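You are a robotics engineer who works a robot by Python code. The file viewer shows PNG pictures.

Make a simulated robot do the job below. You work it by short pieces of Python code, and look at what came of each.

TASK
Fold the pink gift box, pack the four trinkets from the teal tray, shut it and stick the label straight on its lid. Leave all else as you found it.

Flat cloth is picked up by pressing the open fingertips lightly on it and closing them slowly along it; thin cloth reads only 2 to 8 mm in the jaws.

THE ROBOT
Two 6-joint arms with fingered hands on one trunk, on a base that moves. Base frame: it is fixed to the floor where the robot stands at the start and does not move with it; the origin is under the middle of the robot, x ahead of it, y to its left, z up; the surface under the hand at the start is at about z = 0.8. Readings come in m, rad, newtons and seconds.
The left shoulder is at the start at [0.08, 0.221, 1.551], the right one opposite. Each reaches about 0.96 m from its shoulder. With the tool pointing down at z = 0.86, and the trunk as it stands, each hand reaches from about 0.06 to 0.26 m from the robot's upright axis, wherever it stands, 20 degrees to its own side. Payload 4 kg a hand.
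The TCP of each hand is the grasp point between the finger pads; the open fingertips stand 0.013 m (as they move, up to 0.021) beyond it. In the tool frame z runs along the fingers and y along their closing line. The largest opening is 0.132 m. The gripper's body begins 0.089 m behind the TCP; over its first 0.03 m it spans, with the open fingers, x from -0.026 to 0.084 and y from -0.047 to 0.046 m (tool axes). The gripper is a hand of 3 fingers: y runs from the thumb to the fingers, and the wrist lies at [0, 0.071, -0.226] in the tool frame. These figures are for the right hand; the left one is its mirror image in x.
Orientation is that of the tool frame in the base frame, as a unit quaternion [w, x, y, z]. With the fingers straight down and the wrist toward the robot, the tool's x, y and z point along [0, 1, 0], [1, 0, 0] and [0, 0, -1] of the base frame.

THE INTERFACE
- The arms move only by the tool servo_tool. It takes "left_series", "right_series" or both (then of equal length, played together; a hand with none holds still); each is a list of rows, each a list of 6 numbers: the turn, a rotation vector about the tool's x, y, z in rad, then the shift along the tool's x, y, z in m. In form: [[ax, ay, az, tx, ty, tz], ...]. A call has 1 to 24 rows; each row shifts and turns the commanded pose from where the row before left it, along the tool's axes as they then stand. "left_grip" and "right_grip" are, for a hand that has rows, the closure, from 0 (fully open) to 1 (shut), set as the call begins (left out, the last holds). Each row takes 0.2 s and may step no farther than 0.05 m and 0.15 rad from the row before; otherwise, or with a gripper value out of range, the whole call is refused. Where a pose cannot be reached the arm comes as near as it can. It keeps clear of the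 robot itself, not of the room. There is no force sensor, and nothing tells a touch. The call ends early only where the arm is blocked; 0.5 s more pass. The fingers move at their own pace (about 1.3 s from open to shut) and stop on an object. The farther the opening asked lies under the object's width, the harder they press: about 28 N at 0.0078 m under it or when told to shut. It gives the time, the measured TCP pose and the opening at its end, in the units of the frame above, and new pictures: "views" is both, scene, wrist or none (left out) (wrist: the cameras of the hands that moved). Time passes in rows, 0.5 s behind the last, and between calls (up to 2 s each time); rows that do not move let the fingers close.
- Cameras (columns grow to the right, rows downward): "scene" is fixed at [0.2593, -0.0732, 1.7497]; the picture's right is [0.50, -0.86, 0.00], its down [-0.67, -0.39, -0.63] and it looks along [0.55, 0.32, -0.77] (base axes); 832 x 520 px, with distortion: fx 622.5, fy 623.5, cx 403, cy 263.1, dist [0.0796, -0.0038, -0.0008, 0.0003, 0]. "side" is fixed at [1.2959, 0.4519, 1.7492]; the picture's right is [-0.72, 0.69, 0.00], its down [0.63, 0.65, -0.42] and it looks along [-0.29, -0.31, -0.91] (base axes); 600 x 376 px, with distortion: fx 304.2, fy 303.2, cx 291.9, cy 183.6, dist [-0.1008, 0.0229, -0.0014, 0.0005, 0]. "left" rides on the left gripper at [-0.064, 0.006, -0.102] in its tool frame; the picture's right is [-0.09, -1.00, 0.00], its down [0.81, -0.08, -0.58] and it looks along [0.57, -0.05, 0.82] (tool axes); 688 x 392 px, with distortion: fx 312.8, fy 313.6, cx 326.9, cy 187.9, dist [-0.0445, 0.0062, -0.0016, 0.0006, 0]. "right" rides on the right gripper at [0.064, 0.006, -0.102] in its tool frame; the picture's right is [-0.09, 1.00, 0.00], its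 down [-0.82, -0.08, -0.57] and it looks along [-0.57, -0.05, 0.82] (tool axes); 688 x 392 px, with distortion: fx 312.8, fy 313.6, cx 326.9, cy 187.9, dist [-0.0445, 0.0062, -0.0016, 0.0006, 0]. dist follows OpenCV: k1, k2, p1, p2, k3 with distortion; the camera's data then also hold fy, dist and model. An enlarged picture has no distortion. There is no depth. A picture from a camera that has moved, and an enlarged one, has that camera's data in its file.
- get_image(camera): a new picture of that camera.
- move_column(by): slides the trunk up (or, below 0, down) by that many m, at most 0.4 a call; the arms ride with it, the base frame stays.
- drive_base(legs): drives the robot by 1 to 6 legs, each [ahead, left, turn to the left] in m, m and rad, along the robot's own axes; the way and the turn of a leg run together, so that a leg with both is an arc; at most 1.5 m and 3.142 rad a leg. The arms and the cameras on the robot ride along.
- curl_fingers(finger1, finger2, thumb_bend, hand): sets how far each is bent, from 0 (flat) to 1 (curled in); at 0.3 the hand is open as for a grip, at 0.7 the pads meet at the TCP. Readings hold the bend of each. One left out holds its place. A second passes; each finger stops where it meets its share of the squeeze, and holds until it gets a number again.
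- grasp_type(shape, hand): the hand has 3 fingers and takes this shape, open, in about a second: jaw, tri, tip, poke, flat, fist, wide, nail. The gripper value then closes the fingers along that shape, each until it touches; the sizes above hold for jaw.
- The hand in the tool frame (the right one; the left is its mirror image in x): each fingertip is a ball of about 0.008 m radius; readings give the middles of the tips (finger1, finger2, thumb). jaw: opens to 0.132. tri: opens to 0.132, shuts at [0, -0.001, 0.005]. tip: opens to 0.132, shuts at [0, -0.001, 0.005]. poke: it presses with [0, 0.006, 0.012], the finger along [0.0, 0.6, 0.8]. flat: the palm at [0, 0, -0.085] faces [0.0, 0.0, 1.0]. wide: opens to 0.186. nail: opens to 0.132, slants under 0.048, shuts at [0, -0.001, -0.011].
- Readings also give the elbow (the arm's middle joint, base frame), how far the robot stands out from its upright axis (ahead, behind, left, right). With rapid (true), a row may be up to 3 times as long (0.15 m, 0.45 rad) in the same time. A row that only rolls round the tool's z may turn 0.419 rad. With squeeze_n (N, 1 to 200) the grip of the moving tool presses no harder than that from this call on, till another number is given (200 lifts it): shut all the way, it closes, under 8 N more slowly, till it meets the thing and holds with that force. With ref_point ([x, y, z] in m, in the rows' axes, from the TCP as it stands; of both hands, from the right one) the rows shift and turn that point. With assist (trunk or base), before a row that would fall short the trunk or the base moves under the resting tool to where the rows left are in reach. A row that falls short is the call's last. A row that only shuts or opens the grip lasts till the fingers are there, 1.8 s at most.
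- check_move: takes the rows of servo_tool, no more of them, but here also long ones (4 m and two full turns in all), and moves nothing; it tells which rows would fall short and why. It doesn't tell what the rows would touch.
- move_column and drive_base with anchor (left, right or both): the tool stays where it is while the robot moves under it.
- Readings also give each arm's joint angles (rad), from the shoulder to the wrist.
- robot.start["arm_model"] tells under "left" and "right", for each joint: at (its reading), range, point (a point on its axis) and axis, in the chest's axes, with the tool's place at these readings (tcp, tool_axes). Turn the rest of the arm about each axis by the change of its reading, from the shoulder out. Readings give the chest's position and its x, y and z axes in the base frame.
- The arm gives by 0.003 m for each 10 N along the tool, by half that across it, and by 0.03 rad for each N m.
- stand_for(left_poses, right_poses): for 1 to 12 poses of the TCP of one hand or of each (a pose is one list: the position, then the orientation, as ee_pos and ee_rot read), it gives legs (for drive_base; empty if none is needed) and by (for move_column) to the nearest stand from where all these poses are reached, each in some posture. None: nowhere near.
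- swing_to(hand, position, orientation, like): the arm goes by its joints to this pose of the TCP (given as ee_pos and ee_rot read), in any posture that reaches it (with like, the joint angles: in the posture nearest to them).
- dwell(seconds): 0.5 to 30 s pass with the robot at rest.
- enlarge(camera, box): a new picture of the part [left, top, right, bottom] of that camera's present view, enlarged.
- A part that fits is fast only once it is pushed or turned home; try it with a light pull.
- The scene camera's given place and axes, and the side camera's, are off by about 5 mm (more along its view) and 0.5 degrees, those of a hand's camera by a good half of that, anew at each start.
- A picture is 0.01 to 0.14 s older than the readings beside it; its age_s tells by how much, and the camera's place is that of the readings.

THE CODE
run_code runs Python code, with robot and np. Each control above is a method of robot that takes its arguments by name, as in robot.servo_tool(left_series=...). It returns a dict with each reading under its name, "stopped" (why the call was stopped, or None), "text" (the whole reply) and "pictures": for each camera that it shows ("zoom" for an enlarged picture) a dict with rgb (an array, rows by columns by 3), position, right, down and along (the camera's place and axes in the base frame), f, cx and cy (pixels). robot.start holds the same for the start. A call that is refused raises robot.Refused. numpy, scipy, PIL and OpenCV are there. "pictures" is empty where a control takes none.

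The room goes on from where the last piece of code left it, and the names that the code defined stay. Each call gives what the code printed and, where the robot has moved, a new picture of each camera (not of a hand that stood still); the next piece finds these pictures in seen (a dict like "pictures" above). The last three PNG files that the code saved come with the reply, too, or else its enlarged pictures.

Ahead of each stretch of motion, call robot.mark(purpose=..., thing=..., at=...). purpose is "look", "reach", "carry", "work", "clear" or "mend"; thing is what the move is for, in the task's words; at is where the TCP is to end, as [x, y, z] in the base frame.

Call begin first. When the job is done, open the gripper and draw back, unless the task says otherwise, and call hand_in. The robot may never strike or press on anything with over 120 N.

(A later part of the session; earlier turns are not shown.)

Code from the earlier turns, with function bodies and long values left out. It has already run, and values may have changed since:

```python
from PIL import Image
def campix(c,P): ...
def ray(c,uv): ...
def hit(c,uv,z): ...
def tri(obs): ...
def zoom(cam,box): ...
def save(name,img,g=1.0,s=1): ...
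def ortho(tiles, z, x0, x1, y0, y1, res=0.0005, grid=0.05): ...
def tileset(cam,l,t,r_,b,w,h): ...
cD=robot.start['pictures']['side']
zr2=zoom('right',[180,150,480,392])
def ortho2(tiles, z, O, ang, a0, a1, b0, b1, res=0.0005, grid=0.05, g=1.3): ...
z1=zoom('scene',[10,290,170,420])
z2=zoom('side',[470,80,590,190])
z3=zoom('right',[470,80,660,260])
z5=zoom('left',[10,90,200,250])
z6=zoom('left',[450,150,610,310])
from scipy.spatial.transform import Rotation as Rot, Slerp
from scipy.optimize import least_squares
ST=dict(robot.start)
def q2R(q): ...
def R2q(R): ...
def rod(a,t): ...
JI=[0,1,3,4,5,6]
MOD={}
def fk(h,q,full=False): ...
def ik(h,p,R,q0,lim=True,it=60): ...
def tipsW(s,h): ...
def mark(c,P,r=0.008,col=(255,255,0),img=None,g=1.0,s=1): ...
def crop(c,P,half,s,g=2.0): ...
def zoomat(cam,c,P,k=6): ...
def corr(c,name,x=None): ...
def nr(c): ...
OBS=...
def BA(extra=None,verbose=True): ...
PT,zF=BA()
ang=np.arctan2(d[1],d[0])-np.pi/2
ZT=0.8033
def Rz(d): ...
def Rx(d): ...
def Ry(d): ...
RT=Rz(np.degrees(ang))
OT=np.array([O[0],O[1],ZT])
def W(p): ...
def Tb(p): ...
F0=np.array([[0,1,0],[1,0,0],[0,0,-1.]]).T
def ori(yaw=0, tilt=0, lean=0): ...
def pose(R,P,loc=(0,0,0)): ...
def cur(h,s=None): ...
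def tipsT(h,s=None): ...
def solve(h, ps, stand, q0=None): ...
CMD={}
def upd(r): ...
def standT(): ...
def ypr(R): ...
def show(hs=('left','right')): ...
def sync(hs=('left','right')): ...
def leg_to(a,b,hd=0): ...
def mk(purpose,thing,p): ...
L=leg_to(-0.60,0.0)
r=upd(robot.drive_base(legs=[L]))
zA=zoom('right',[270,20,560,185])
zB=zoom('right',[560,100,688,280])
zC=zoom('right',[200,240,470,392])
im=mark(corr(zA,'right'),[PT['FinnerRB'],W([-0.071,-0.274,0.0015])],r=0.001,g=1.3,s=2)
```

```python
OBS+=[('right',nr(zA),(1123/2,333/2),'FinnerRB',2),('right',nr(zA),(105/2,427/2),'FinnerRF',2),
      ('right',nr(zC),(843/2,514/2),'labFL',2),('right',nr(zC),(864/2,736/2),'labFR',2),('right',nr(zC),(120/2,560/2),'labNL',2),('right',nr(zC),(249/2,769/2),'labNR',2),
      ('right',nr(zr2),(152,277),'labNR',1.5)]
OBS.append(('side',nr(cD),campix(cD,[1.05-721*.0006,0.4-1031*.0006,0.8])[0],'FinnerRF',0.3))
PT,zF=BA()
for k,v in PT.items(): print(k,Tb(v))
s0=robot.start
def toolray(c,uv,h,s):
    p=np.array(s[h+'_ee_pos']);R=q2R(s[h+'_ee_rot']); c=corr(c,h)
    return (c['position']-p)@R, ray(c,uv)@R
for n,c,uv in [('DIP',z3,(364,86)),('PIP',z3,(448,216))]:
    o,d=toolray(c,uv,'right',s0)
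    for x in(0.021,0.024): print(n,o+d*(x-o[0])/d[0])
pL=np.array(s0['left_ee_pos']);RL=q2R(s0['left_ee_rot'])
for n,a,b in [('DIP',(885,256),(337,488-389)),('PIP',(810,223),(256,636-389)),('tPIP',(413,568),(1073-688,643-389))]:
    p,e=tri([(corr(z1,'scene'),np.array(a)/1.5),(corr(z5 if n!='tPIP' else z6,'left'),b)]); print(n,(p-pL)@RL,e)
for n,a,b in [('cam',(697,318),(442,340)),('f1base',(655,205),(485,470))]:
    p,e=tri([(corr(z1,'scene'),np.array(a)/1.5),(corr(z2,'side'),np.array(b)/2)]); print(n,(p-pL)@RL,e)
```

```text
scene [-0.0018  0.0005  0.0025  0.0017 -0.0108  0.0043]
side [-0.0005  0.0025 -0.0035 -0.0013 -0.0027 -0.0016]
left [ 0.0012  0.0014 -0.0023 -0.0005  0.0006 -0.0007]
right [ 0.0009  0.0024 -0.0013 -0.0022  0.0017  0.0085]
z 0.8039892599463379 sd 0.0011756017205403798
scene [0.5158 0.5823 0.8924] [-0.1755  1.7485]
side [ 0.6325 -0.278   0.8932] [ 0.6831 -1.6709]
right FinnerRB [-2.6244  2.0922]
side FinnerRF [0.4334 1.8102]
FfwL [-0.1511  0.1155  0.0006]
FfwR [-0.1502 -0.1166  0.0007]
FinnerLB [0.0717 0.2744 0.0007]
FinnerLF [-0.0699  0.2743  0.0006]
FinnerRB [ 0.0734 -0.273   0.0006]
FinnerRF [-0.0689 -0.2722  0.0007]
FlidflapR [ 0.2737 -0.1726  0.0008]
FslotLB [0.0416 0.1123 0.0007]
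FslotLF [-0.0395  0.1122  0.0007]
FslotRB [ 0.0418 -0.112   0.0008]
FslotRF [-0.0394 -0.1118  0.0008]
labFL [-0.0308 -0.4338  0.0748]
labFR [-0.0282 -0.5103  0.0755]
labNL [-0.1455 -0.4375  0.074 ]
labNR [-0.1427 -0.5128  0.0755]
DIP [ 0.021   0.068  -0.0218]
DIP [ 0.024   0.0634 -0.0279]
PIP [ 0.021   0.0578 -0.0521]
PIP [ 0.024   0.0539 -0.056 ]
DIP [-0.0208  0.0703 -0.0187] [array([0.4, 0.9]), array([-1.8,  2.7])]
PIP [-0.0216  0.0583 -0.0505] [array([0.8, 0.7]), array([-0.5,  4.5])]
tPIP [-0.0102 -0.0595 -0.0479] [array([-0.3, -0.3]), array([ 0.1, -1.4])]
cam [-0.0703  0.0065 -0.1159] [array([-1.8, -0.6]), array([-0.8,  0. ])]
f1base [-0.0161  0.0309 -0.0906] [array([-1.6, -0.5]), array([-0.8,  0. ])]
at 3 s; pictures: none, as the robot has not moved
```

```python
def interp(A,B,t):
    R=A[1]@Rot.from_rotvec(t*Rot.from_matrix(A[1].T@B[1]).as_rotvec()).as_matrix()
    return (A[0]+(B[0]-A[0])*t,R)
def dist(A,B): return np.linalg.norm(B[0]-A[0]),np.linalg.norm(Rot.from_matrix(A[1].T@B[1]).as_rotvec())
def seg(A,B,step=0.04,rstep=0.13,n=None):
    d,a=dist(A,B); n=n or max(1,int(np.ceil(max(d/step,a/rstep)-1e-9)))
    return [interp(A,B,(i+1)/n) for i in range(n)]
def path(A,wps,step=0.04,rstep=0.13,n=None,smooth=0.0):
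    # even pace through the waypoints; smooth rounds corners (in rows)
    P=[A]+list(wps); c=[0]
    for a,b in zip(P[:-1],P[1:]):
        d,an=dist(a,b); c.append(c[-1]+max(d/step,an/rstep,1e-6))
    n=n or max(1,int(np.ceil(c[-1]-1e-9)))
    def at(s):
        s=min(max(s,0),c[-1]); i=min(np.searchsorted(c,s,side='right')-1,len(P)-2)
        return interp(P[i],P[i+1],(s-c[i])/(c[i+1]-c[i]))
    out=[]
    for k in range(1,n+1):
        s=c[-1]*k/n; w=min(smooth,s,c[-1]-s)
        out.append(interp(at(s),interp(at(s-w),at(s+w),0.5),0.5) if w>1e-6 else at(s))
    return out
def rows(A,ps):
    out=[]
    for B in ps:
        out.append([float(x) for x in np.r_[Rot.from_matrix(A[1].T@B[1]).as_rotvec(),A[1].T@(B[0]-A[0])]]); A=B
    return out
def pad(L,R):
    n=max(len(L or []),len(R or []))
    if L is not None: L=list(L)+[L[-1] if L else CMD['left']]*(n-len(L))
    if R is not None: R=list(R)+[R[-1] if R else CMD['right']]*(n-len(R))
    return L,R,n
def myik(h,ps,stand=None,q=None,verbose=True):
    stand=stand or standT(); q=np.array(ST[h+'_joint angles'])[JI] if q is None else q; worst=(9,0,0); emax=0; dq=0; Q=[]
    for i,p in enumerate(ps):
        q2,e,m=solve(h,p,stand,q); dq=max(dq,np.abs(q2-q).max()); q=q2; emax=max(emax,e); Q.append(q)
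        if m<worst[0]: worst=(round(m,2),i,int(np.argmin(np.minimum(q-MOD[h]['rng'][:,0],MOD[h]['rng'][:,1]-q))))
    if verbose: print(h,len(ps),'rows; ik err %.4f'%emax,'margin,row,joint',worst,'max dq %.2f'%dq,'q end',np.round(q,2))
    return Q
def chk(L=None,R=None):
    L,R,n=pad(L,R); kw={}
    if L is not None: myik('left',L); kw['left_series']=rows(CMD['left'],L)[:24]
    if R is not None: myik('right',R); kw['right_series']=rows(CMD['right'],R)[:24]
    for k,v in kw.items():
        v=np.array(v); print(k,'max step %.3f turn %.3f'%(np.linalg.norm(v[:,3:],axis=1).max(),np.linalg.norm(v[:,:3],axis=1).max()))
    print(robot.check_move(**kw)['text'].split('\n')[0])
def go(L=None,R=None,lg=None,rg=None,quiet=False,**kw):
    L,R,n=pad(L,R); nc=int(np.ceil(n/24)); m=int(np.ceil(n/nc))
    for i in range(0,n,m):
        a=dict(kw)
        if L is not None:
            a['left_series']=rows(CMD['left'],L[i:i+m])
            if lg is not None and i==0: a['left_grip']=float(lg)
        if R is not None:
            a['right_series']=rows(CMD['right'],R[i:i+m])
            if rg is not None and i==0: a['right_grip']=float(rg)
        r=upd(robot.servo_tool(**a))
        if L is not None: CMD['left']=L[i:i+m][-1]
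        if R is not None: CMD['right']=R[i:i+m][-1]
        extra=[l for l in r['text'].split('\n') if l.split(':')[0] not in robot.start]
        if extra: print('NOTE',extra)
        if r['stopped']:
            show(); raise RuntimeError('stopped: '+str(r['stopped']))
    if not quiet: show([h for h,x in(('left',L),('right',R)) if x is not None])
    return r
def sh(P,d): return (P[0]+np.array(d,float),P[1])
def rotabout(P,pt,Rm): return (np.array(pt)+Rm@(P[0]-np.array(pt)),Rm@P[1])
def tipsL(h): return np.array(ST[h+'_fingertips'])
TH=np.array([0,-0.075,0.004]); LF2=np.array([0.012,0.074,0.005]); LF1=np.array([-0.012,0.074,0.005])
def twopt(a_loc,b_loc,A,Bdir_yaw,lean):
    # pose with local point a at A, local point b level with it in the direction of the yaw
    def f(x):
        R=ori(x[0],x[1],0); R=Rz(x[0])@Rx(lean)@Rz(-x[0])@R; d=R@(b_loc-a_loc)
        return [d[2]*100,(np.degrees(np.arctan2(d[1],d[0]))-Bdir_yaw+180)%360-180]
    x=least_squares(f,[Bdir_yaw,0]).x
    R=Rz(x[0])@Rx(lean)@Rz(-x[0])@ori(x[0],x[1],0)
    return pose(R,A,a_loc)
ZB=zF-ZT   # top of the board
EDGE=-0.1660
H0=twopt(LF2,TH,[0.021,0.085,ZB+0.008],57+180,40)
print(ypr(H0[1]),H0[0],H0[0]+np.array([LF1,LF2,TH])@H0[1].T)
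DZ=0.16
Rw=pose(ori(-30,15,50),[0.0,-0.25,0.05],TH)
st2=list(standT()); st2[2]-=DZ
Lp=path(CMD['left'],[sh(H0,[0,0,DZ+0.025])],step=0.045); Rp=path(CMD['right'],[sh(Rw,[0,0,DZ])],n=len(Lp))
chk(Lp,Rp)
H1=sh(H0,[-0.135,0,0]); H2=rotabout(H1,[EDGE,0,0],Ry(-18))
myik('left',[H0,H1,H2],st2); myik('right',[Rw],st2)
for h,P in[('left',H2),('right',Rw)]: print(P[0]+P[1]@[0,0.071,-0.226])
```

```text
[50.9848 -3.4903 40.    ] [-0.0134  0.0182  0.0083] [[ 0.0353  0.0734 -0.0067]
 [ 0.021   0.085   0.0087]
 [-0.0604 -0.0404  0.0087]]
left 14 rows; ik err 0.0997 margin,row,joint (np.float64(0.0), 2, 4) max dq 0.52 q end [-0.34  1.06  0.03  0.47 -1.87  1.42]
right 14 rows; ik err 0.0125 margin,row,joint (np.float64(0.0), 0, 4) max dq 0.07 q end [ 0.47  0.49  1.02  0.87 -1.92 -0.01]
left_series max step 0.043 turn 0.081
right_series max step 0.012 turn 0.079
left hand would fall short: row 3, 4, 5, 6, 7, 8, 9, 10, 11, 12, 13, 14 (row 3: joint 5 at its end (1 is at the shoulder); short by 0.043 m and 0.087 rad; no clear posture reaches the last pose from here; it does with the base 0.45 m ahead and 0.0 to the left; with assist the robot looks for a place from which the rows are in reach)
left 3 rows; ik err 1.1051 margin,row,joint (np.float64(0.0), 0, 2) max dq 4.45 q end [-0.35  2.16  0.03  1.54 -1.28 -3.  ]
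right 1 rows; ik err 0.0000 margin,row,joint (np.float64(0.09), 0, 4) max dq 0.93 q end [ 0.47  0.49  1.02  0.87 -1.92 -0.01]
[-0.0484 -0.0056  0.2251]
[-0.029  -0.4632  0.2171]
at 3 s; pictures: scene, side
```

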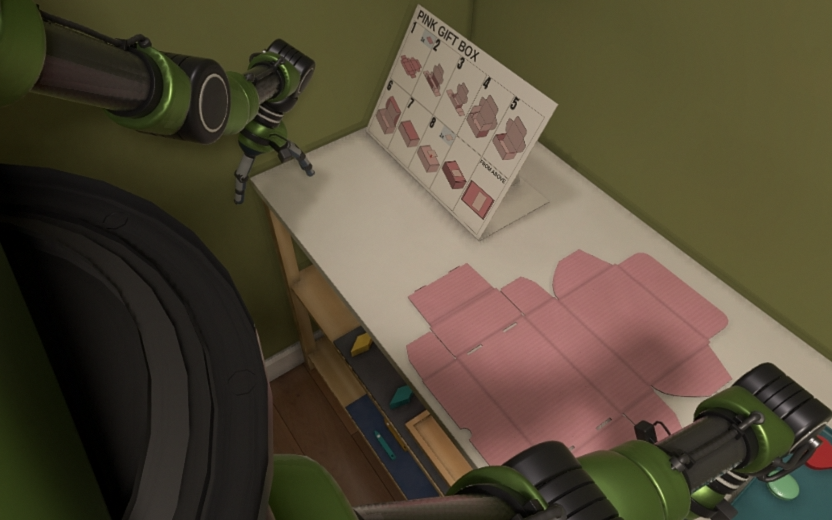

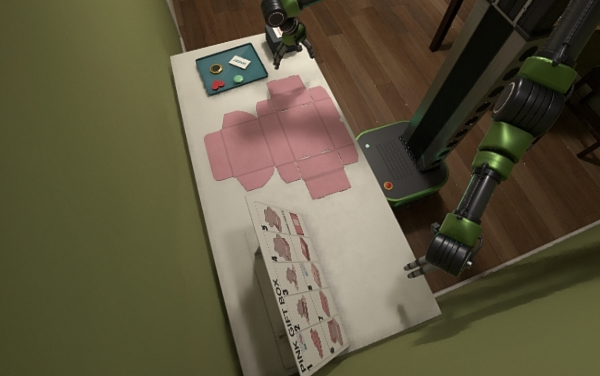

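```python
H0=twopt(LF2,TH,[0.021,0.092,ZB+0.008],57+180,-40)
print(ypr(H0[1]),H0[0],H0[0]+np.array([LF1,LF2,TH])@H0[1].T)
DZ=0.14
TH5=np.array([0,-0.042,0.008])
Rw=pose(ori(90,78,0),[0.03,-0.22,0.05],TH5)
st2=list(standT()); st2[2]-=DZ
Lp=path(CMD['left'],[sh(H0,[0,0,DZ+0.025])],step=0.04,n=16); 
Rend=sh(Rw,[0,0,DZ]); Rm=interp(CMD['right'],Rend,0.3); Rm=(CMD['right'][0]+(Rend[0]-CMD['right'][0])*0.2,Rm[1])
Rp=path(CMD['right'],[Rm,Rend],n=len(Lp),smooth=1)
chk(Lp,Rp)
H1=sh(H0,[-0.135,0,0]); H2=rotabout(H1,[EDGE,0,0],Ry(-18))
H3=twopt(LF2,TH,[0.021-0.135,0.092,ZB+0.008],90+180,-45)
for P in [H0,H1,H2,H3]: 
    print(solve('left',P,st2), P[0]+P[1]@[0,0.071,-0.226])
def sweep(th,rho,r=0.09,n=-0.009,Y=-0.095,cx=0.0765-0.135):
    t=np.radians(th)
    return pose(Ry(-rho)@ori(90,78,0),[cx+r*np.cos(t)-n*np.sin(t),Y,r*np.sin(t)+n*np.cos(t)],TH5)
SW=[Rw]+[sweep(t,max(0,(t-15))*0.65) for t in range(12,120,10)]
Q=myik('right',SW,st2,q=solve('right',Rw,st2)[0])
for P,q in zip(SW,Q): print(np.round(q,2),P[0]+P[1]@[0,0.071,-0.226],P[0]+P[1]@[0.074,0.006,-0.112])
```

```text
[ 50.9848   4.2594 -40.    ] [-0.0183  0.0284  0.016 ] [[ 0.0353  0.0804  0.0241]
 [ 0.021   0.092   0.0087]
 [-0.0604 -0.0334  0.0087]]
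left 16 rows; ik err 0.0569 margin,row,joint (np.float64(0.0), 2, 4) max dq 0.14 q end [-0.15  0.13  1.48  0.89 -1.45  0.76]
right 16 rows; ik err 0.0000 margin,row,joint (np.float64(0.01), 0, 4) max dq 0.19 q end [ 0.37  0.72  0.54  0.61 -1.53 -2.04]
left_series max step 0.037 turn 0.071
right_series max step 0.012 turn 0.124
left hand would fall short: row 3, 4, 5, 6, 7, 8, 9, 10, 11, 12, 13, 14, 15, 16 (row 3: joint 5 at its end (1 is at the shoulder); short by 0.013 m and 0.017 rad; another posture of the arm reaches the last pose; with assist the robot looks for a place from which the rows are in reach)
(array([-0.1503,  0.1387,  1.3958,  0.8965, -1.4024,  0.6996]), np.float64(5.394228856588214e-09), np.float64(0.6047495074565588)) [-0.0995  0.1637  0.1927]
(array([-0.214 , -0.22  ,  1.7793,  0.8869, -1.3684,  0.76  ]), np.float64(4.257770481637954e-09), np.float64(0.6386924951086748)) [-0.2345  0.1637  0.1927]
(array([-0.2612, -0.3485,  1.7919,  0.9311, -1.0653,  0.4403]), np.float64(2.2059092893018907e-08), np.float64(0.7737511115994009)) [-0.2907  0.1637  0.1621]
(array([-0.5029, -0.2327,  1.7526,  0.5333, -0.6797,  1.422 ]), np.float64(4.1267989248937465e-09), np.float64(0.8130017469581656)) [-0.2697  0.0865  0.1797]
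right 12 rows; ik err 0.0000 margin,row,joint (np.float64(0.28), 11, 5) max dq 0.26 q end [ 0.28 -0.18  1.65  1.2  -0.99 -2.72]
[ 0.37  0.72  0.54  0.61 -1.53 -2.04] [ 0.03   -0.4254  0.2092] [-0.044  -0.3274  0.1219]
[ 0.16  0.64  0.55  0.67 -1.36 -1.92] [ 0.0314 -0.3004  0.1691] [-0.0426 -0.2024  0.0818]
[ 0.16  0.52  0.81  0.67 -1.41 -1.89] [ 0.0157 -0.3004  0.1841] [-0.0512 -0.2024  0.0912]
[ 0.17  0.42  1.02  0.69 -1.41 -1.9 ] [-0.0079 -0.3004  0.1963] [-0.0638 -0.2024  0.0964]
[ 0.18  0.32  1.18  0.72 -1.39 -1.93] [-0.0336 -0.3004  0.2053] [-0.0778 -0.2024  0.0998]
[ 0.19  0.24  1.32  0.74 -1.35 -1.98] [-0.0609 -0.3004  0.2107] [-0.0929 -0.2024  0.1009]
[ 0.2   0.16  1.43  0.78 -1.3  -2.05] [-0.0892 -0.3004  0.2123] [-0.1086 -0.2024  0.0995]
[ 0.21  0.08  1.52  0.83 -1.24 -2.13] [-0.118  -0.3004  0.2099] [-0.1245 -0.2024  0.0956]
[ 0.23  0.01  1.59  0.89 -1.18 -2.24] [-0.1467 -0.3004  0.2032] [-0.1402 -0.2024  0.089 ]
[ 0.24 -0.06  1.63  0.97 -1.11 -2.37] [-0.1747 -0.3004  0.1925] [-0.1553 -0.2024  0.0797]
[ 0.26 -0.13  1.65  1.07 -1.04 -2.53] [-0.2012 -0.3004  0.1776] [-0.1692 -0.2024  0.0678]
[ 0.28 -0.18  1.65  1.2  -0.99 -2.72] [-0.2258 -0.3004  0.159 ] [-0.1815 -0.2024  0.0534]
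at 3 s; pictures: scene, side
```

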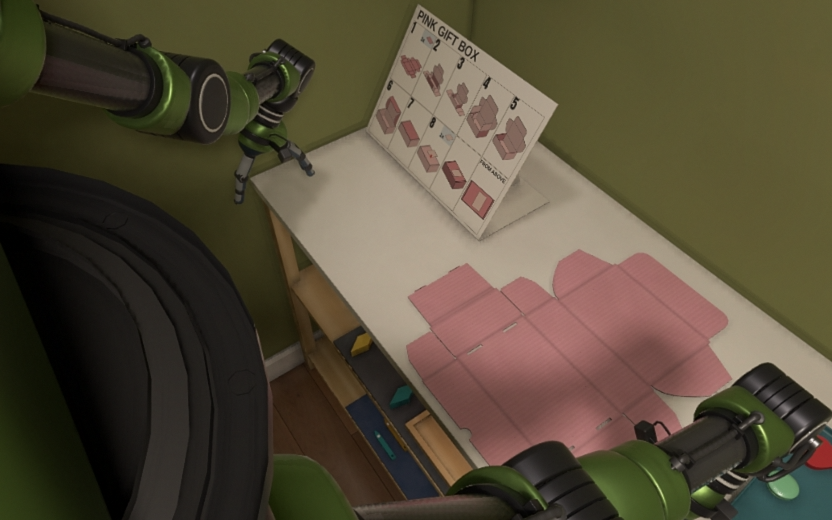

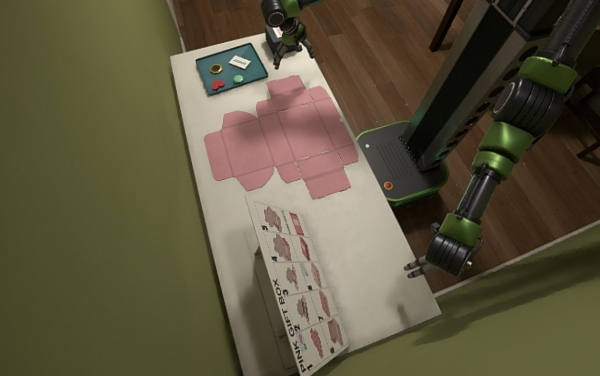

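```python
def fkT(h,q,stand=None):
    stand=stand or standT(); p,R=fk(h,q); Rc=Rz(stand[3]); return (np.array(stand[:3])+Rc@p,Rc@R)
def jpath(h,wps,n=None,step=0.04,rstep=0.13,A=None,q0=None,seed=False):
    A=A or CMD[h]; st=standT()
    qs=[solve(h,A,st,np.array(ST[h+'_joint angles'])[JI] if q0 is None else q0)[0]]
    for P in wps:
        q,e,m=solve(h,P,st,None if seed else qs[-1])
        if e>1e-3: q,e,m=solve(h,P,st)
        if e>1e-3: print('UNREACHABLE',e)
        qs.append(q)
    qs=np.array(qs); c=np.r_[0,np.cumsum(np.linalg.norm(np.diff(qs,axis=0),axis=1)**0.7+1e-6)]
    from scipy.interpolate import PchipInterpolator
    f=PchipInterpolator(c,qs)
    dense=[fkT(h,f(s)) for s in np.linspace(0,c[-1],60)[1:-1]]+[wps[-1]]
    return path(A,dense,step,rstep,n)
Lp=jpath('left',[sh(H0,[0,0,DZ+0.025])],step=0.045); Rp=jpath('right',[Rend],n=len(Lp))
if len(jpath('right',[Rend]))>len(Lp):
    Rp=jpath('right',[Rend]); Lp=jpath('left',[sh(H0,[0,0,DZ+0.025])],n=len(Rp))
chk(Lp,Rp)
for a,b in zip(Lp,Rp): print(a[0],b[0],b[0]+b[1]@TH)
```

```text
left 16 rows; ik err 0.0000 margin,row,joint (np.float64(0.3), 0, 4) max dq 0.11 q end [-0.15  0.13  1.48  0.89 -1.45  0.76]
right 16 rows; ik err 0.0000 margin,row,joint (np.float64(0.04), 0, 4) max dq 0.13 q end [ 0.37  0.72  0.54  0.61 -1.53 -2.04]
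left_series max step 0.041 turn 0.093
right_series max step 0.014 turn 0.129
every row is in reach
[-0.1312  0.572   0.0868] [-0.0377 -0.2508  0.0951] [-0.1124 -0.2554  0.0888]
[-0.0996  0.5454  0.0826] [-0.0299 -0.2401  0.0975] [-0.1039 -0.2486  0.0879]
[-0.0702  0.5162  0.0804] [-0.0222 -0.23    0.1018] [-0.0951 -0.2421  0.088 ]
[-0.0436  0.4843  0.0801] [-0.0149 -0.2209  0.1078] [-0.086  -0.236   0.0893]
[-0.0201  0.4502  0.0815] [-0.0079 -0.2128  0.1155] [-0.0768 -0.2306  0.0915]
[-0.      0.414   0.0846] [-0.0014 -0.206   0.1246] [-0.0674 -0.2258  0.0947]
[0.0162 0.3761 0.0893] [ 0.0046 -0.2006  0.1347] [-0.0579 -0.2217  0.0988]
[0.0284 0.337  0.0953] [ 0.01   -0.1966  0.1458] [-0.0482 -0.2186  0.1037]
[0.0365 0.2969 0.1027] [ 0.0147 -0.1942  0.1575] [-0.0385 -0.2163  0.1093]
[0.0403 0.2565 0.1111] [ 0.0187 -0.1934  0.1695] [-0.0287 -0.2151  0.1154]
[0.04   0.2161 0.1206] [ 0.022  -0.1942  0.1815] [-0.019  -0.2149  0.122 ]
[0.0356 0.1762 0.131 ] [ 0.0246 -0.1965  0.1932] [-0.0092 -0.2158  0.129 ]
[0.0274 0.1371 0.1423] [ 0.0266 -0.2002  0.2044] [ 0.0006 -0.2179  0.1362]
[0.0155 0.0992 0.1544] [ 0.0281 -0.2053  0.2149] [ 0.0104 -0.221   0.1436]
[0.0001 0.0629 0.1673] [ 0.0292 -0.2116  0.2244] [ 0.0202 -0.2253  0.1511]
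[-0.0183  0.0284  0.181 ] [ 0.03   -0.2191  0.2327] [ 0.03   -0.2308  0.1586]
at 3 s; pictures: scene, side
```

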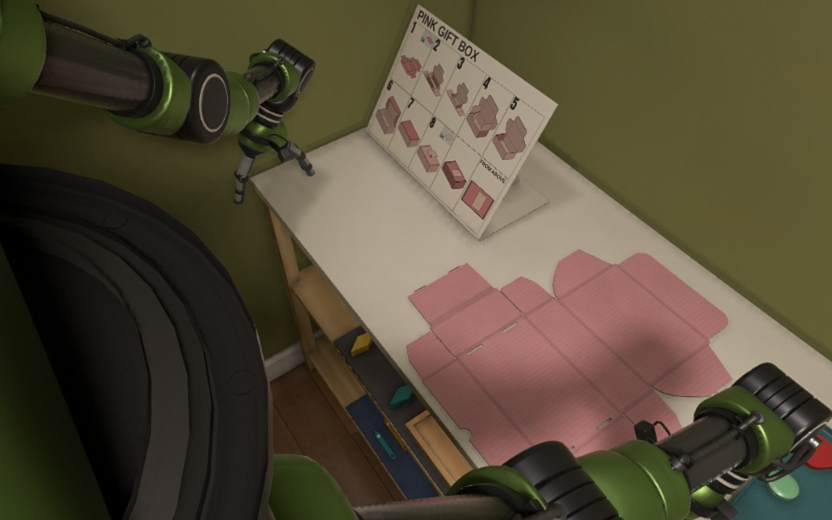

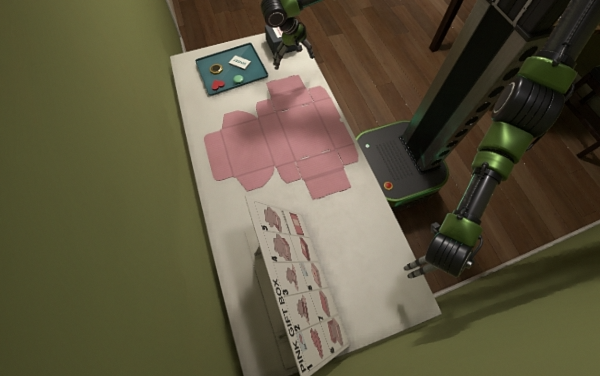

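```python
A=CMD['left'][0];B=Lp[-1][0]
Lp=[(np.array([0.4*p[0]+0.6*(A+(B-A)*(i+1)/len(Lp))[0],p[1],p[2]]),R) for i,(p,R) in enumerate(Lp)]
myik('left',Lp)
t=robot.check_move(left_series=rows(CMD['left'],Lp),right_series=rows(CMD['right'],Rp))['text']; print(t)
assert t.startswith('every')
mk('reach','pink gift box',H0[0])
go(Lp,Rp,rg=0.5)
r=upd(robot.move_column(by=-DZ))
for h in CMD: CMD[h]=sh(CMD[h],[0,0,-DZ])
show(); print(ST['right_fingertips'],ST['right_bend'],ST['left_fingertips'])
```

```text
left 16 rows; ik err 0.0000 margin,row,joint (np.float64(0.24), 2, 4) max dq 0.14 q end [-0.15  0.13  1.48  0.89 -1.45  0.76]
every row is in reach
left fingertips at the last pose, as now bent (base frame): [[0.868, 0.062, 0.996], [0.86, 0.079, 0.98], [0.733, -0.001, 0.98]]
right fingertips at the last pose, as now bent (base frame): [[0.735, -0.185, 1.109], [0.757, -0.195, 1.109], [0.733, -0.219, 0.964]]
NOTE ["left joints allow a turn about the tool's z of: [4.014, -1.745]", "right joints allow a turn about the tool's z of: [0.175, -1.047]"]
left [-0.02    0.0277  0.1846] yaw,tilt,lean [ 51.    4.3 -39.9] gap 0.1319  err(mm) [-1.7 -0.7  3.6] rot [0.1 0.1 0. ]
   tips [[0.034, 0.0791, 0.1927], [0.0196, 0.0909, 0.1769], [-0.062, -0.0344, 0.1772]] q [-0.141  0.119  1.517  0.881 -1.466  0.773]
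right [ 0.0273 -0.2217  0.2351] yaw,tilt,lean [89.8 78.1 -0.1] gap 0.0654  err(mm) [-2.7 -2.6  2.4] rot [ 0.1 -0.1 -0.2]
   tips [[0.0151, -0.2075, 0.2745], [0.0403, -0.2082, 0.2746], [0.0276, -0.2266, 0.1929]] q [ 0.365  0.674  0.634  0.618 -1.569 -2.011]
t 7.5 stand [-0.601 -0.002  0.747  0.451] stopped None
left [-0.0215  0.0266  0.0452] yaw,tilt,lean [ 51.    4.3 -39.9] gap 0.1319  err(mm) [-3.2 -1.8  4.2] rot [0.1 0.1 0. ]
   tips [[0.0325, 0.078, 0.0533], [0.0181, 0.0898, 0.0375], [-0.0635, -0.0354, 0.0378]] q [-0.141  0.119  1.517  0.881 -1.466  0.773]
right [ 0.0271 -0.2207  0.0948] yaw,tilt,lean [89.8 78.1 -0.1] gap 0.0654  err(mm) [-2.9 -1.6  2.1] rot [ 0.1 -0.1 -0.2]
   tips [[0.0149, -0.2064, 0.1342], [0.0401, -0.2072, 0.1343], [0.0274, -0.2256, 0.0526]] q [ 0.365  0.675  0.63   0.618 -1.567 -2.014]
t 10.0 stand [-0.6   -0.001  0.606  0.451] stopped None
[[0.0122, 0.0415, 0.0058], [-0.013, 0.0414, 0.0051], [-0.0003, -0.0423, 0.0039]] [0.5, 0.5, 0.5] [[-0.0125, 0.0737, 0.0055], [0.0119, 0.0738, 0.0057], [-0.0001, -0.0752, 0.0041]]
at 10 s; pictures: scene, right, left, side
```

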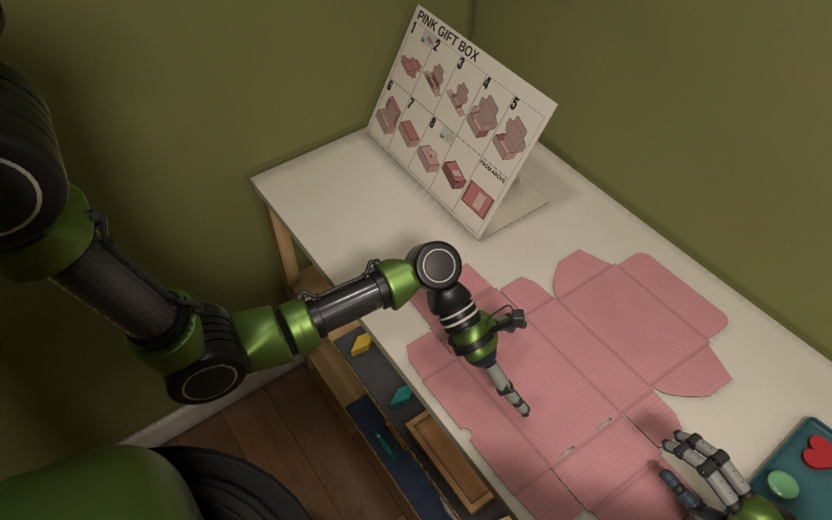

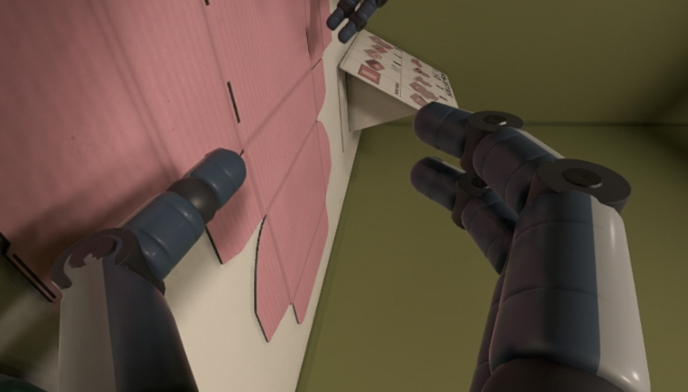

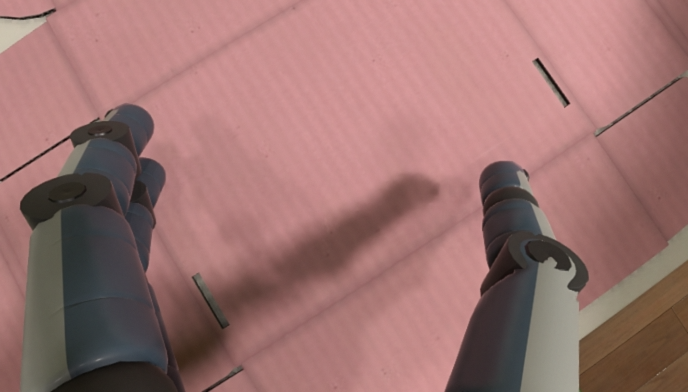

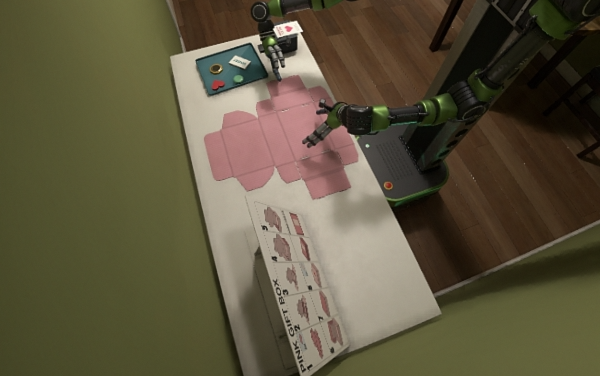

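```python
zl1=zoom('left',[490,40,688,152]); zl2=zoom('left',[120,255,320,370]); zr3=zoom('right',[150,60,400,360])
FP=[v for k,v in PT.items() if k[0]=='F']
Image.fromarray(np.vstack([mark(corr(zl1,'left'),FP,r=0.0005,g=1.3,s=1.5),mark(corr(zl2,'left'),FP,r=0.0005,g=1.3,s=1.5)])).save('a.png')
Image.fromarray(mark(corr(zr3,'right'),FP+list(tipsW(ST,'left')),r=0.001,g=1.6,s=2.5)).save('b.png')
zs=zoom('scene',[480,370,720,520])
Image.fromarray(mark(corr(zs,'scene'),list(tipsW(ST,'left'))+list(tipsW(ST,'right')),g=1.6,s=1.5)).save('c.png')
```

```text
at 10 s; pictures: a.png, b.png, c.png
```

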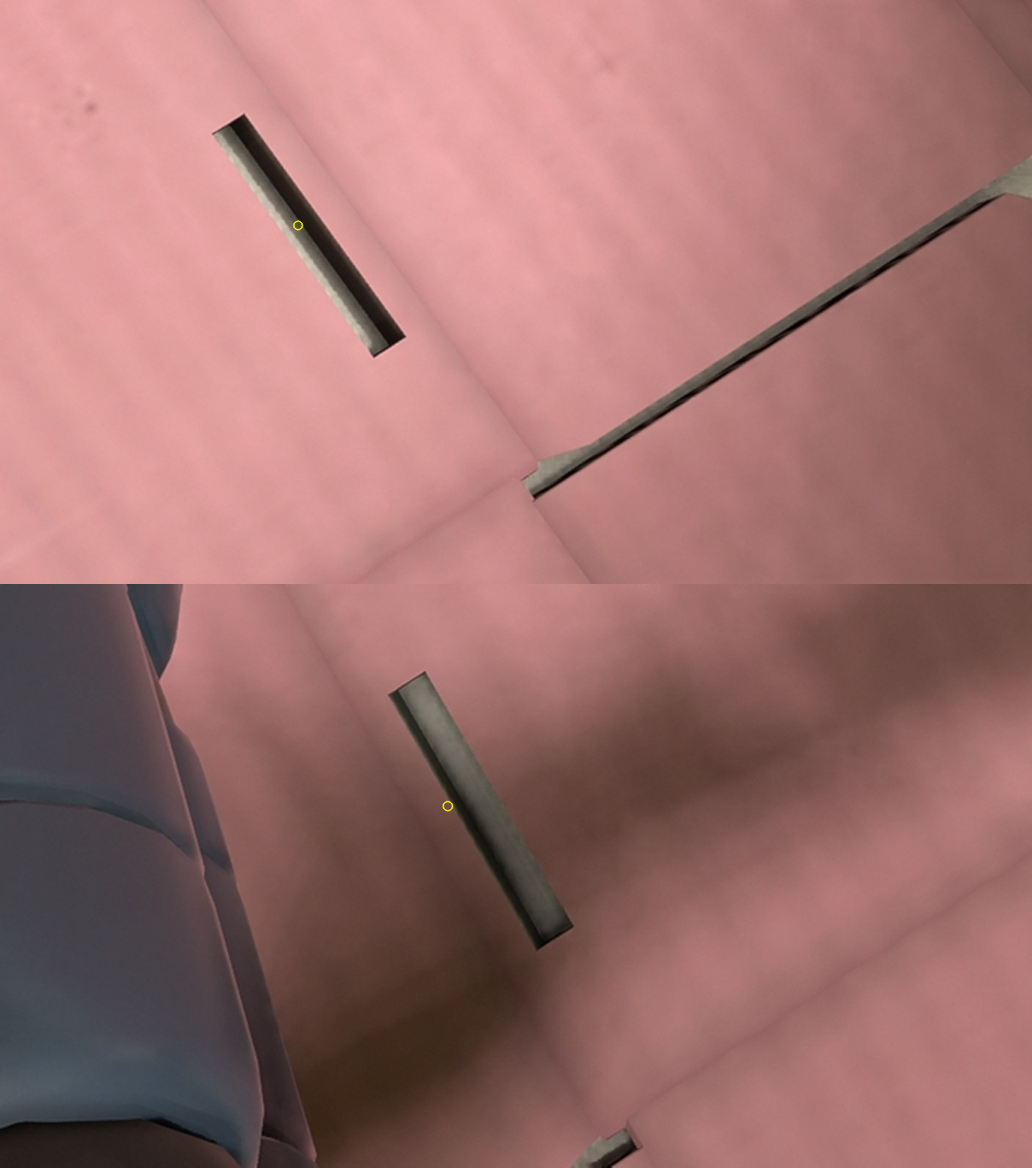

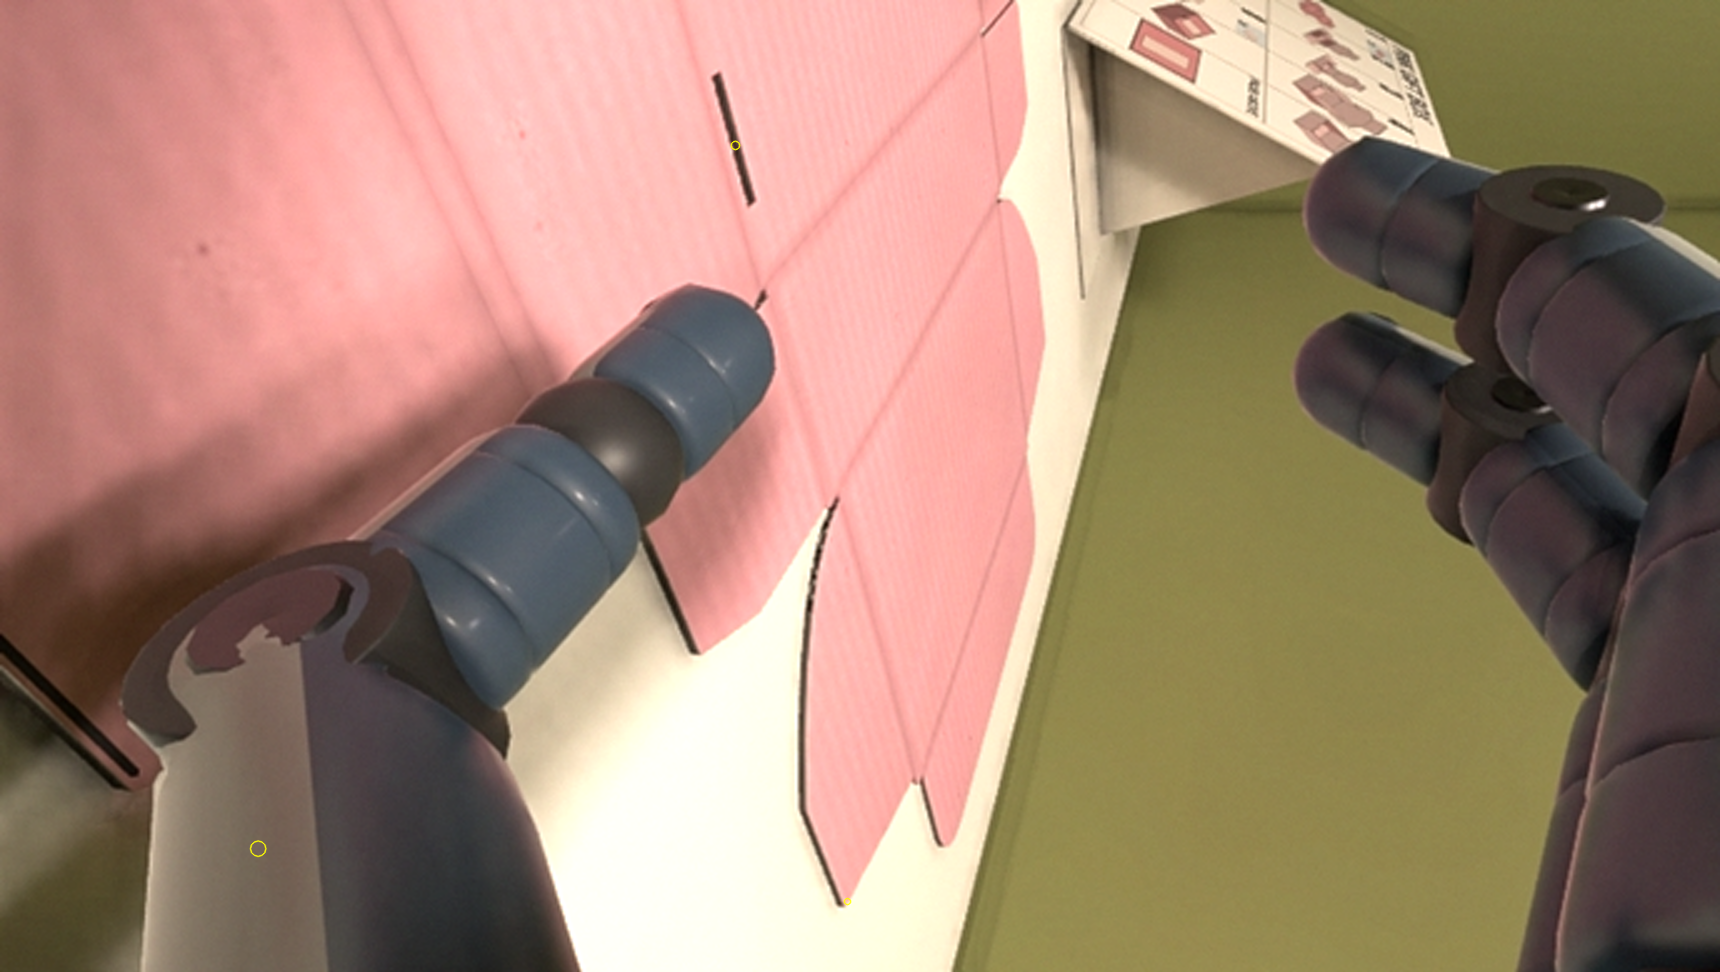

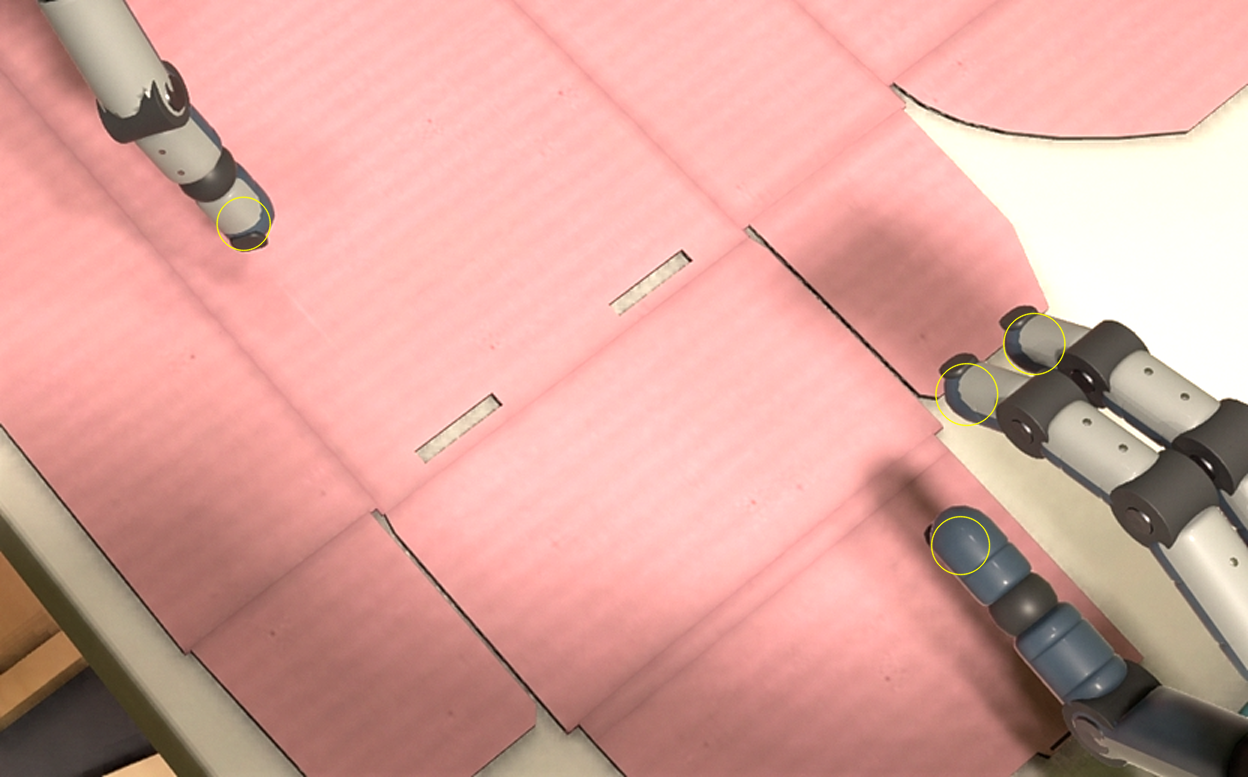

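```python
tl=tipsW(ST,'left'); tr=tipsW(ST,'right')
OBS+=[('left',nr(zl1),(309/1.5,235/1.5),'FslotRF',4),('left',nr(zl2),(481/1.5,(811-584)/1.5),'FslotLF',5),
      ('right',nr(zr3),(736/2.5,139/2.5),'FslotRB',1.5),('right',nr(zr3),(846/2.5,905/2.5),'FlidflapR',1.5),
      ('scene',nr(zs),(246/1.5,216/1.5),tl[2],3),('scene',nr(zs),(969/1.5,391/1.5),tr[0],3),('scene',nr(zs),(1032/1.5,342/1.5),tr[1],3),('scene',nr(zs),(962/1.5,536/1.5),tr[2],3),
      ('right',nr(zr3),(1366/2.5,205/2.5),tr[0],4),('right',nr(zr3),(1350/2.5,372/2.5),tr[1],4),('right',nr(zr3),(707/2.5,352/2.5),tr[2],4)]
PT,zF=BA()
for k,v in PT.items(): print(k,Tb(v))
ZB=zF-ZT; print(ZB)
sync()
H0=twopt(LF2,TH,[0.021,0.092,ZB+0.0082],57+180,-40)
mk('reach','pink gift box',H0[0])
P=sh(H0,[0,0,-0.003])
go(path(CMD['left'],[sh(H0,[0,0,0.006])],step=0.015)+[sh(H0,[0,0,0.001]),P])
print(ST['left_fingertips'],ST['left_bend'])
```

```text
scene [-0.0032 -0.0003  0.0029 -0.0001 -0.0096  0.005 ]
side [-0.0001  0.0015 -0.0025 -0.0015 -0.0025 -0.0015]
left [ 0.0008  0.0013 -0.0022 -0.0004  0.0004 -0.0006]
right [ 0.0001  0.0026 -0.001  -0.0021  0.0009  0.0072]
z 0.8035078139259398 sd 0.0007396997607872213
right [ 0.6323 -0.2528  0.8935] [ 1.9053 -1.1712]
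right FinnerRB [-2.6482  2.7345]
side FinnerRF [0.6634 2.0172]
FfwL [-0.152   0.1148  0.0001]
FfwR [-0.1511 -0.1172  0.0002]
FinnerLB [0.0708 0.2733 0.0002]
FinnerLF [-0.0707  0.2733  0.0001]
FinnerRB [ 0.0724 -0.2736  0.0001]
FinnerRF [-0.07   -0.2726  0.0003]
FlidflapR [ 0.2728 -0.1739  0.0003]
FslotLB [0.0407 0.1113 0.0002]
FslotLF [-0.041   0.1107  0.0002]
FslotRB [ 0.0407 -0.1127  0.0003]
FslotRF [-0.0405 -0.1125  0.0003]
labFL [-0.0316 -0.4343  0.0746]
labFR [-0.029  -0.5107  0.0753]
labNL [-0.1463 -0.4378  0.074 ]
labNR [-0.1435 -0.513   0.0755]
0.00020781392593982595
NOTE ["left joints allow a turn about the tool's z of: [4.014, -1.92]"]
left [-0.018   0.0293  0.0154] yaw,tilt,lean [ 51.    4.3 -40.3] gap 0.1319  err(mm) [0.3 1.  2.7] rot [-0.2 -0.3  0.1]
   tips [[0.0359, 0.0808, 0.0235], [0.0216, 0.0925, 0.0076], [-0.06, -0.0327, 0.008]] q [-0.134  0.134  1.403  0.902 -1.407  0.684]
t 11.2 stand [-0.601 -0.001  0.607  0.565] stopped None
[[-0.0125, 0.0737, 0.0055], [0.0119, 0.0738, 0.0057], [-0.0001, -0.0752, 0.0041]] [0.3, 0.3, 0.3]
at 11 s; pictures: scene, left, side
```

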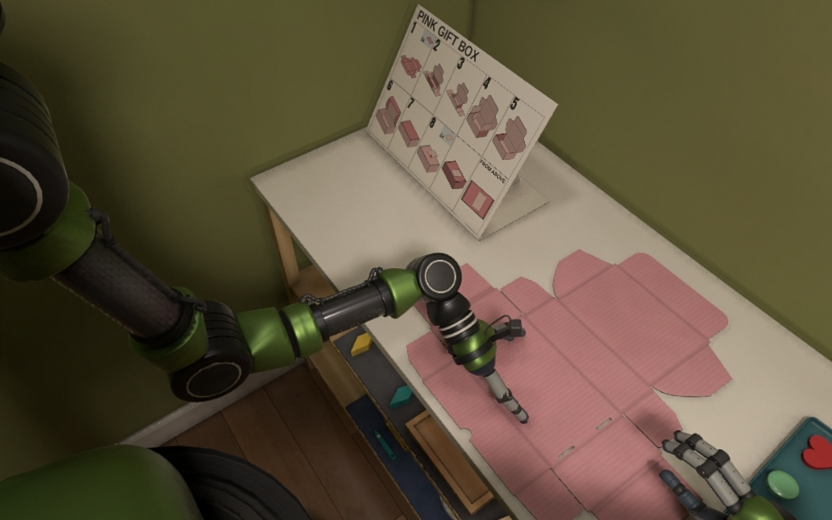

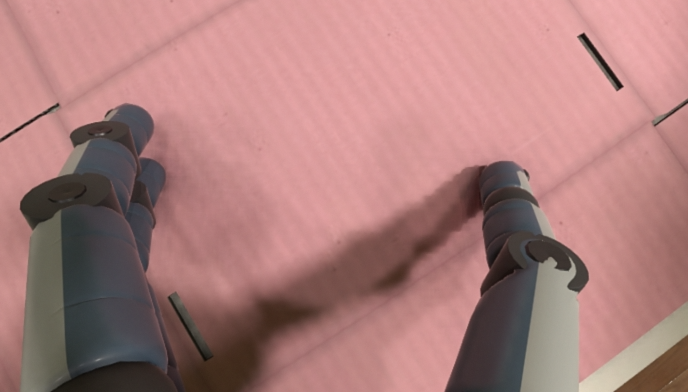

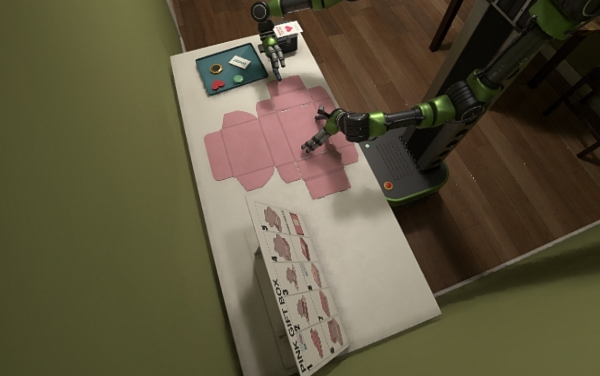

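```python
ZB=0.0
H0p=sh(H0,[0,0,-0.0042]); H1=sh(H0p,[-0.135,0,0])
mk('work','pink gift box',H1[0])
ps=[sh(H0p,[-d,0,0]) for d in [0.004,0.016,0.036,0.058,0.080,0.102,0.120,0.131,0.135]]
go(ps)
def views(box=None):
    return [corr(zoom('side',b),'side') for b in (box or [[225,60,385,160],[225,130,385,230]])]
def top(tiles,z=0.0,a0=-0.35,a1=0.3,b0=-0.35,b1=0.35,res=0.0005,g=1.3):
    return ortho2(tiles,ZT+z,OT,ang,a0,a1,b0,b1,res,0.05,g)
save('a.png',top(views([[225,60,400,170],[225,130,400,240]])))
```

```text
NOTE ["left joints allow a turn about the tool's z of: [4.363, -1.745]"]
left [-0.153   0.03    0.0135] yaw,tilt,lean [ 50.6   4.8 -40.3] gap 0.1315  err(mm) [0.3 1.7 2. ] rot [ 0.1 -0.5 -0.1]
   tips [[-0.099, 0.0813, 0.0221], [-0.1133, 0.0943, 0.0065], [-0.1951, -0.0319, 0.0057]] q [-0.197 -0.227  1.78   0.885 -1.368  0.737]
t 13.7 stand [-0.603 -0.003  0.608  0.565] stopped None
at 14 s; pictures: scene, left, side, a.png
```

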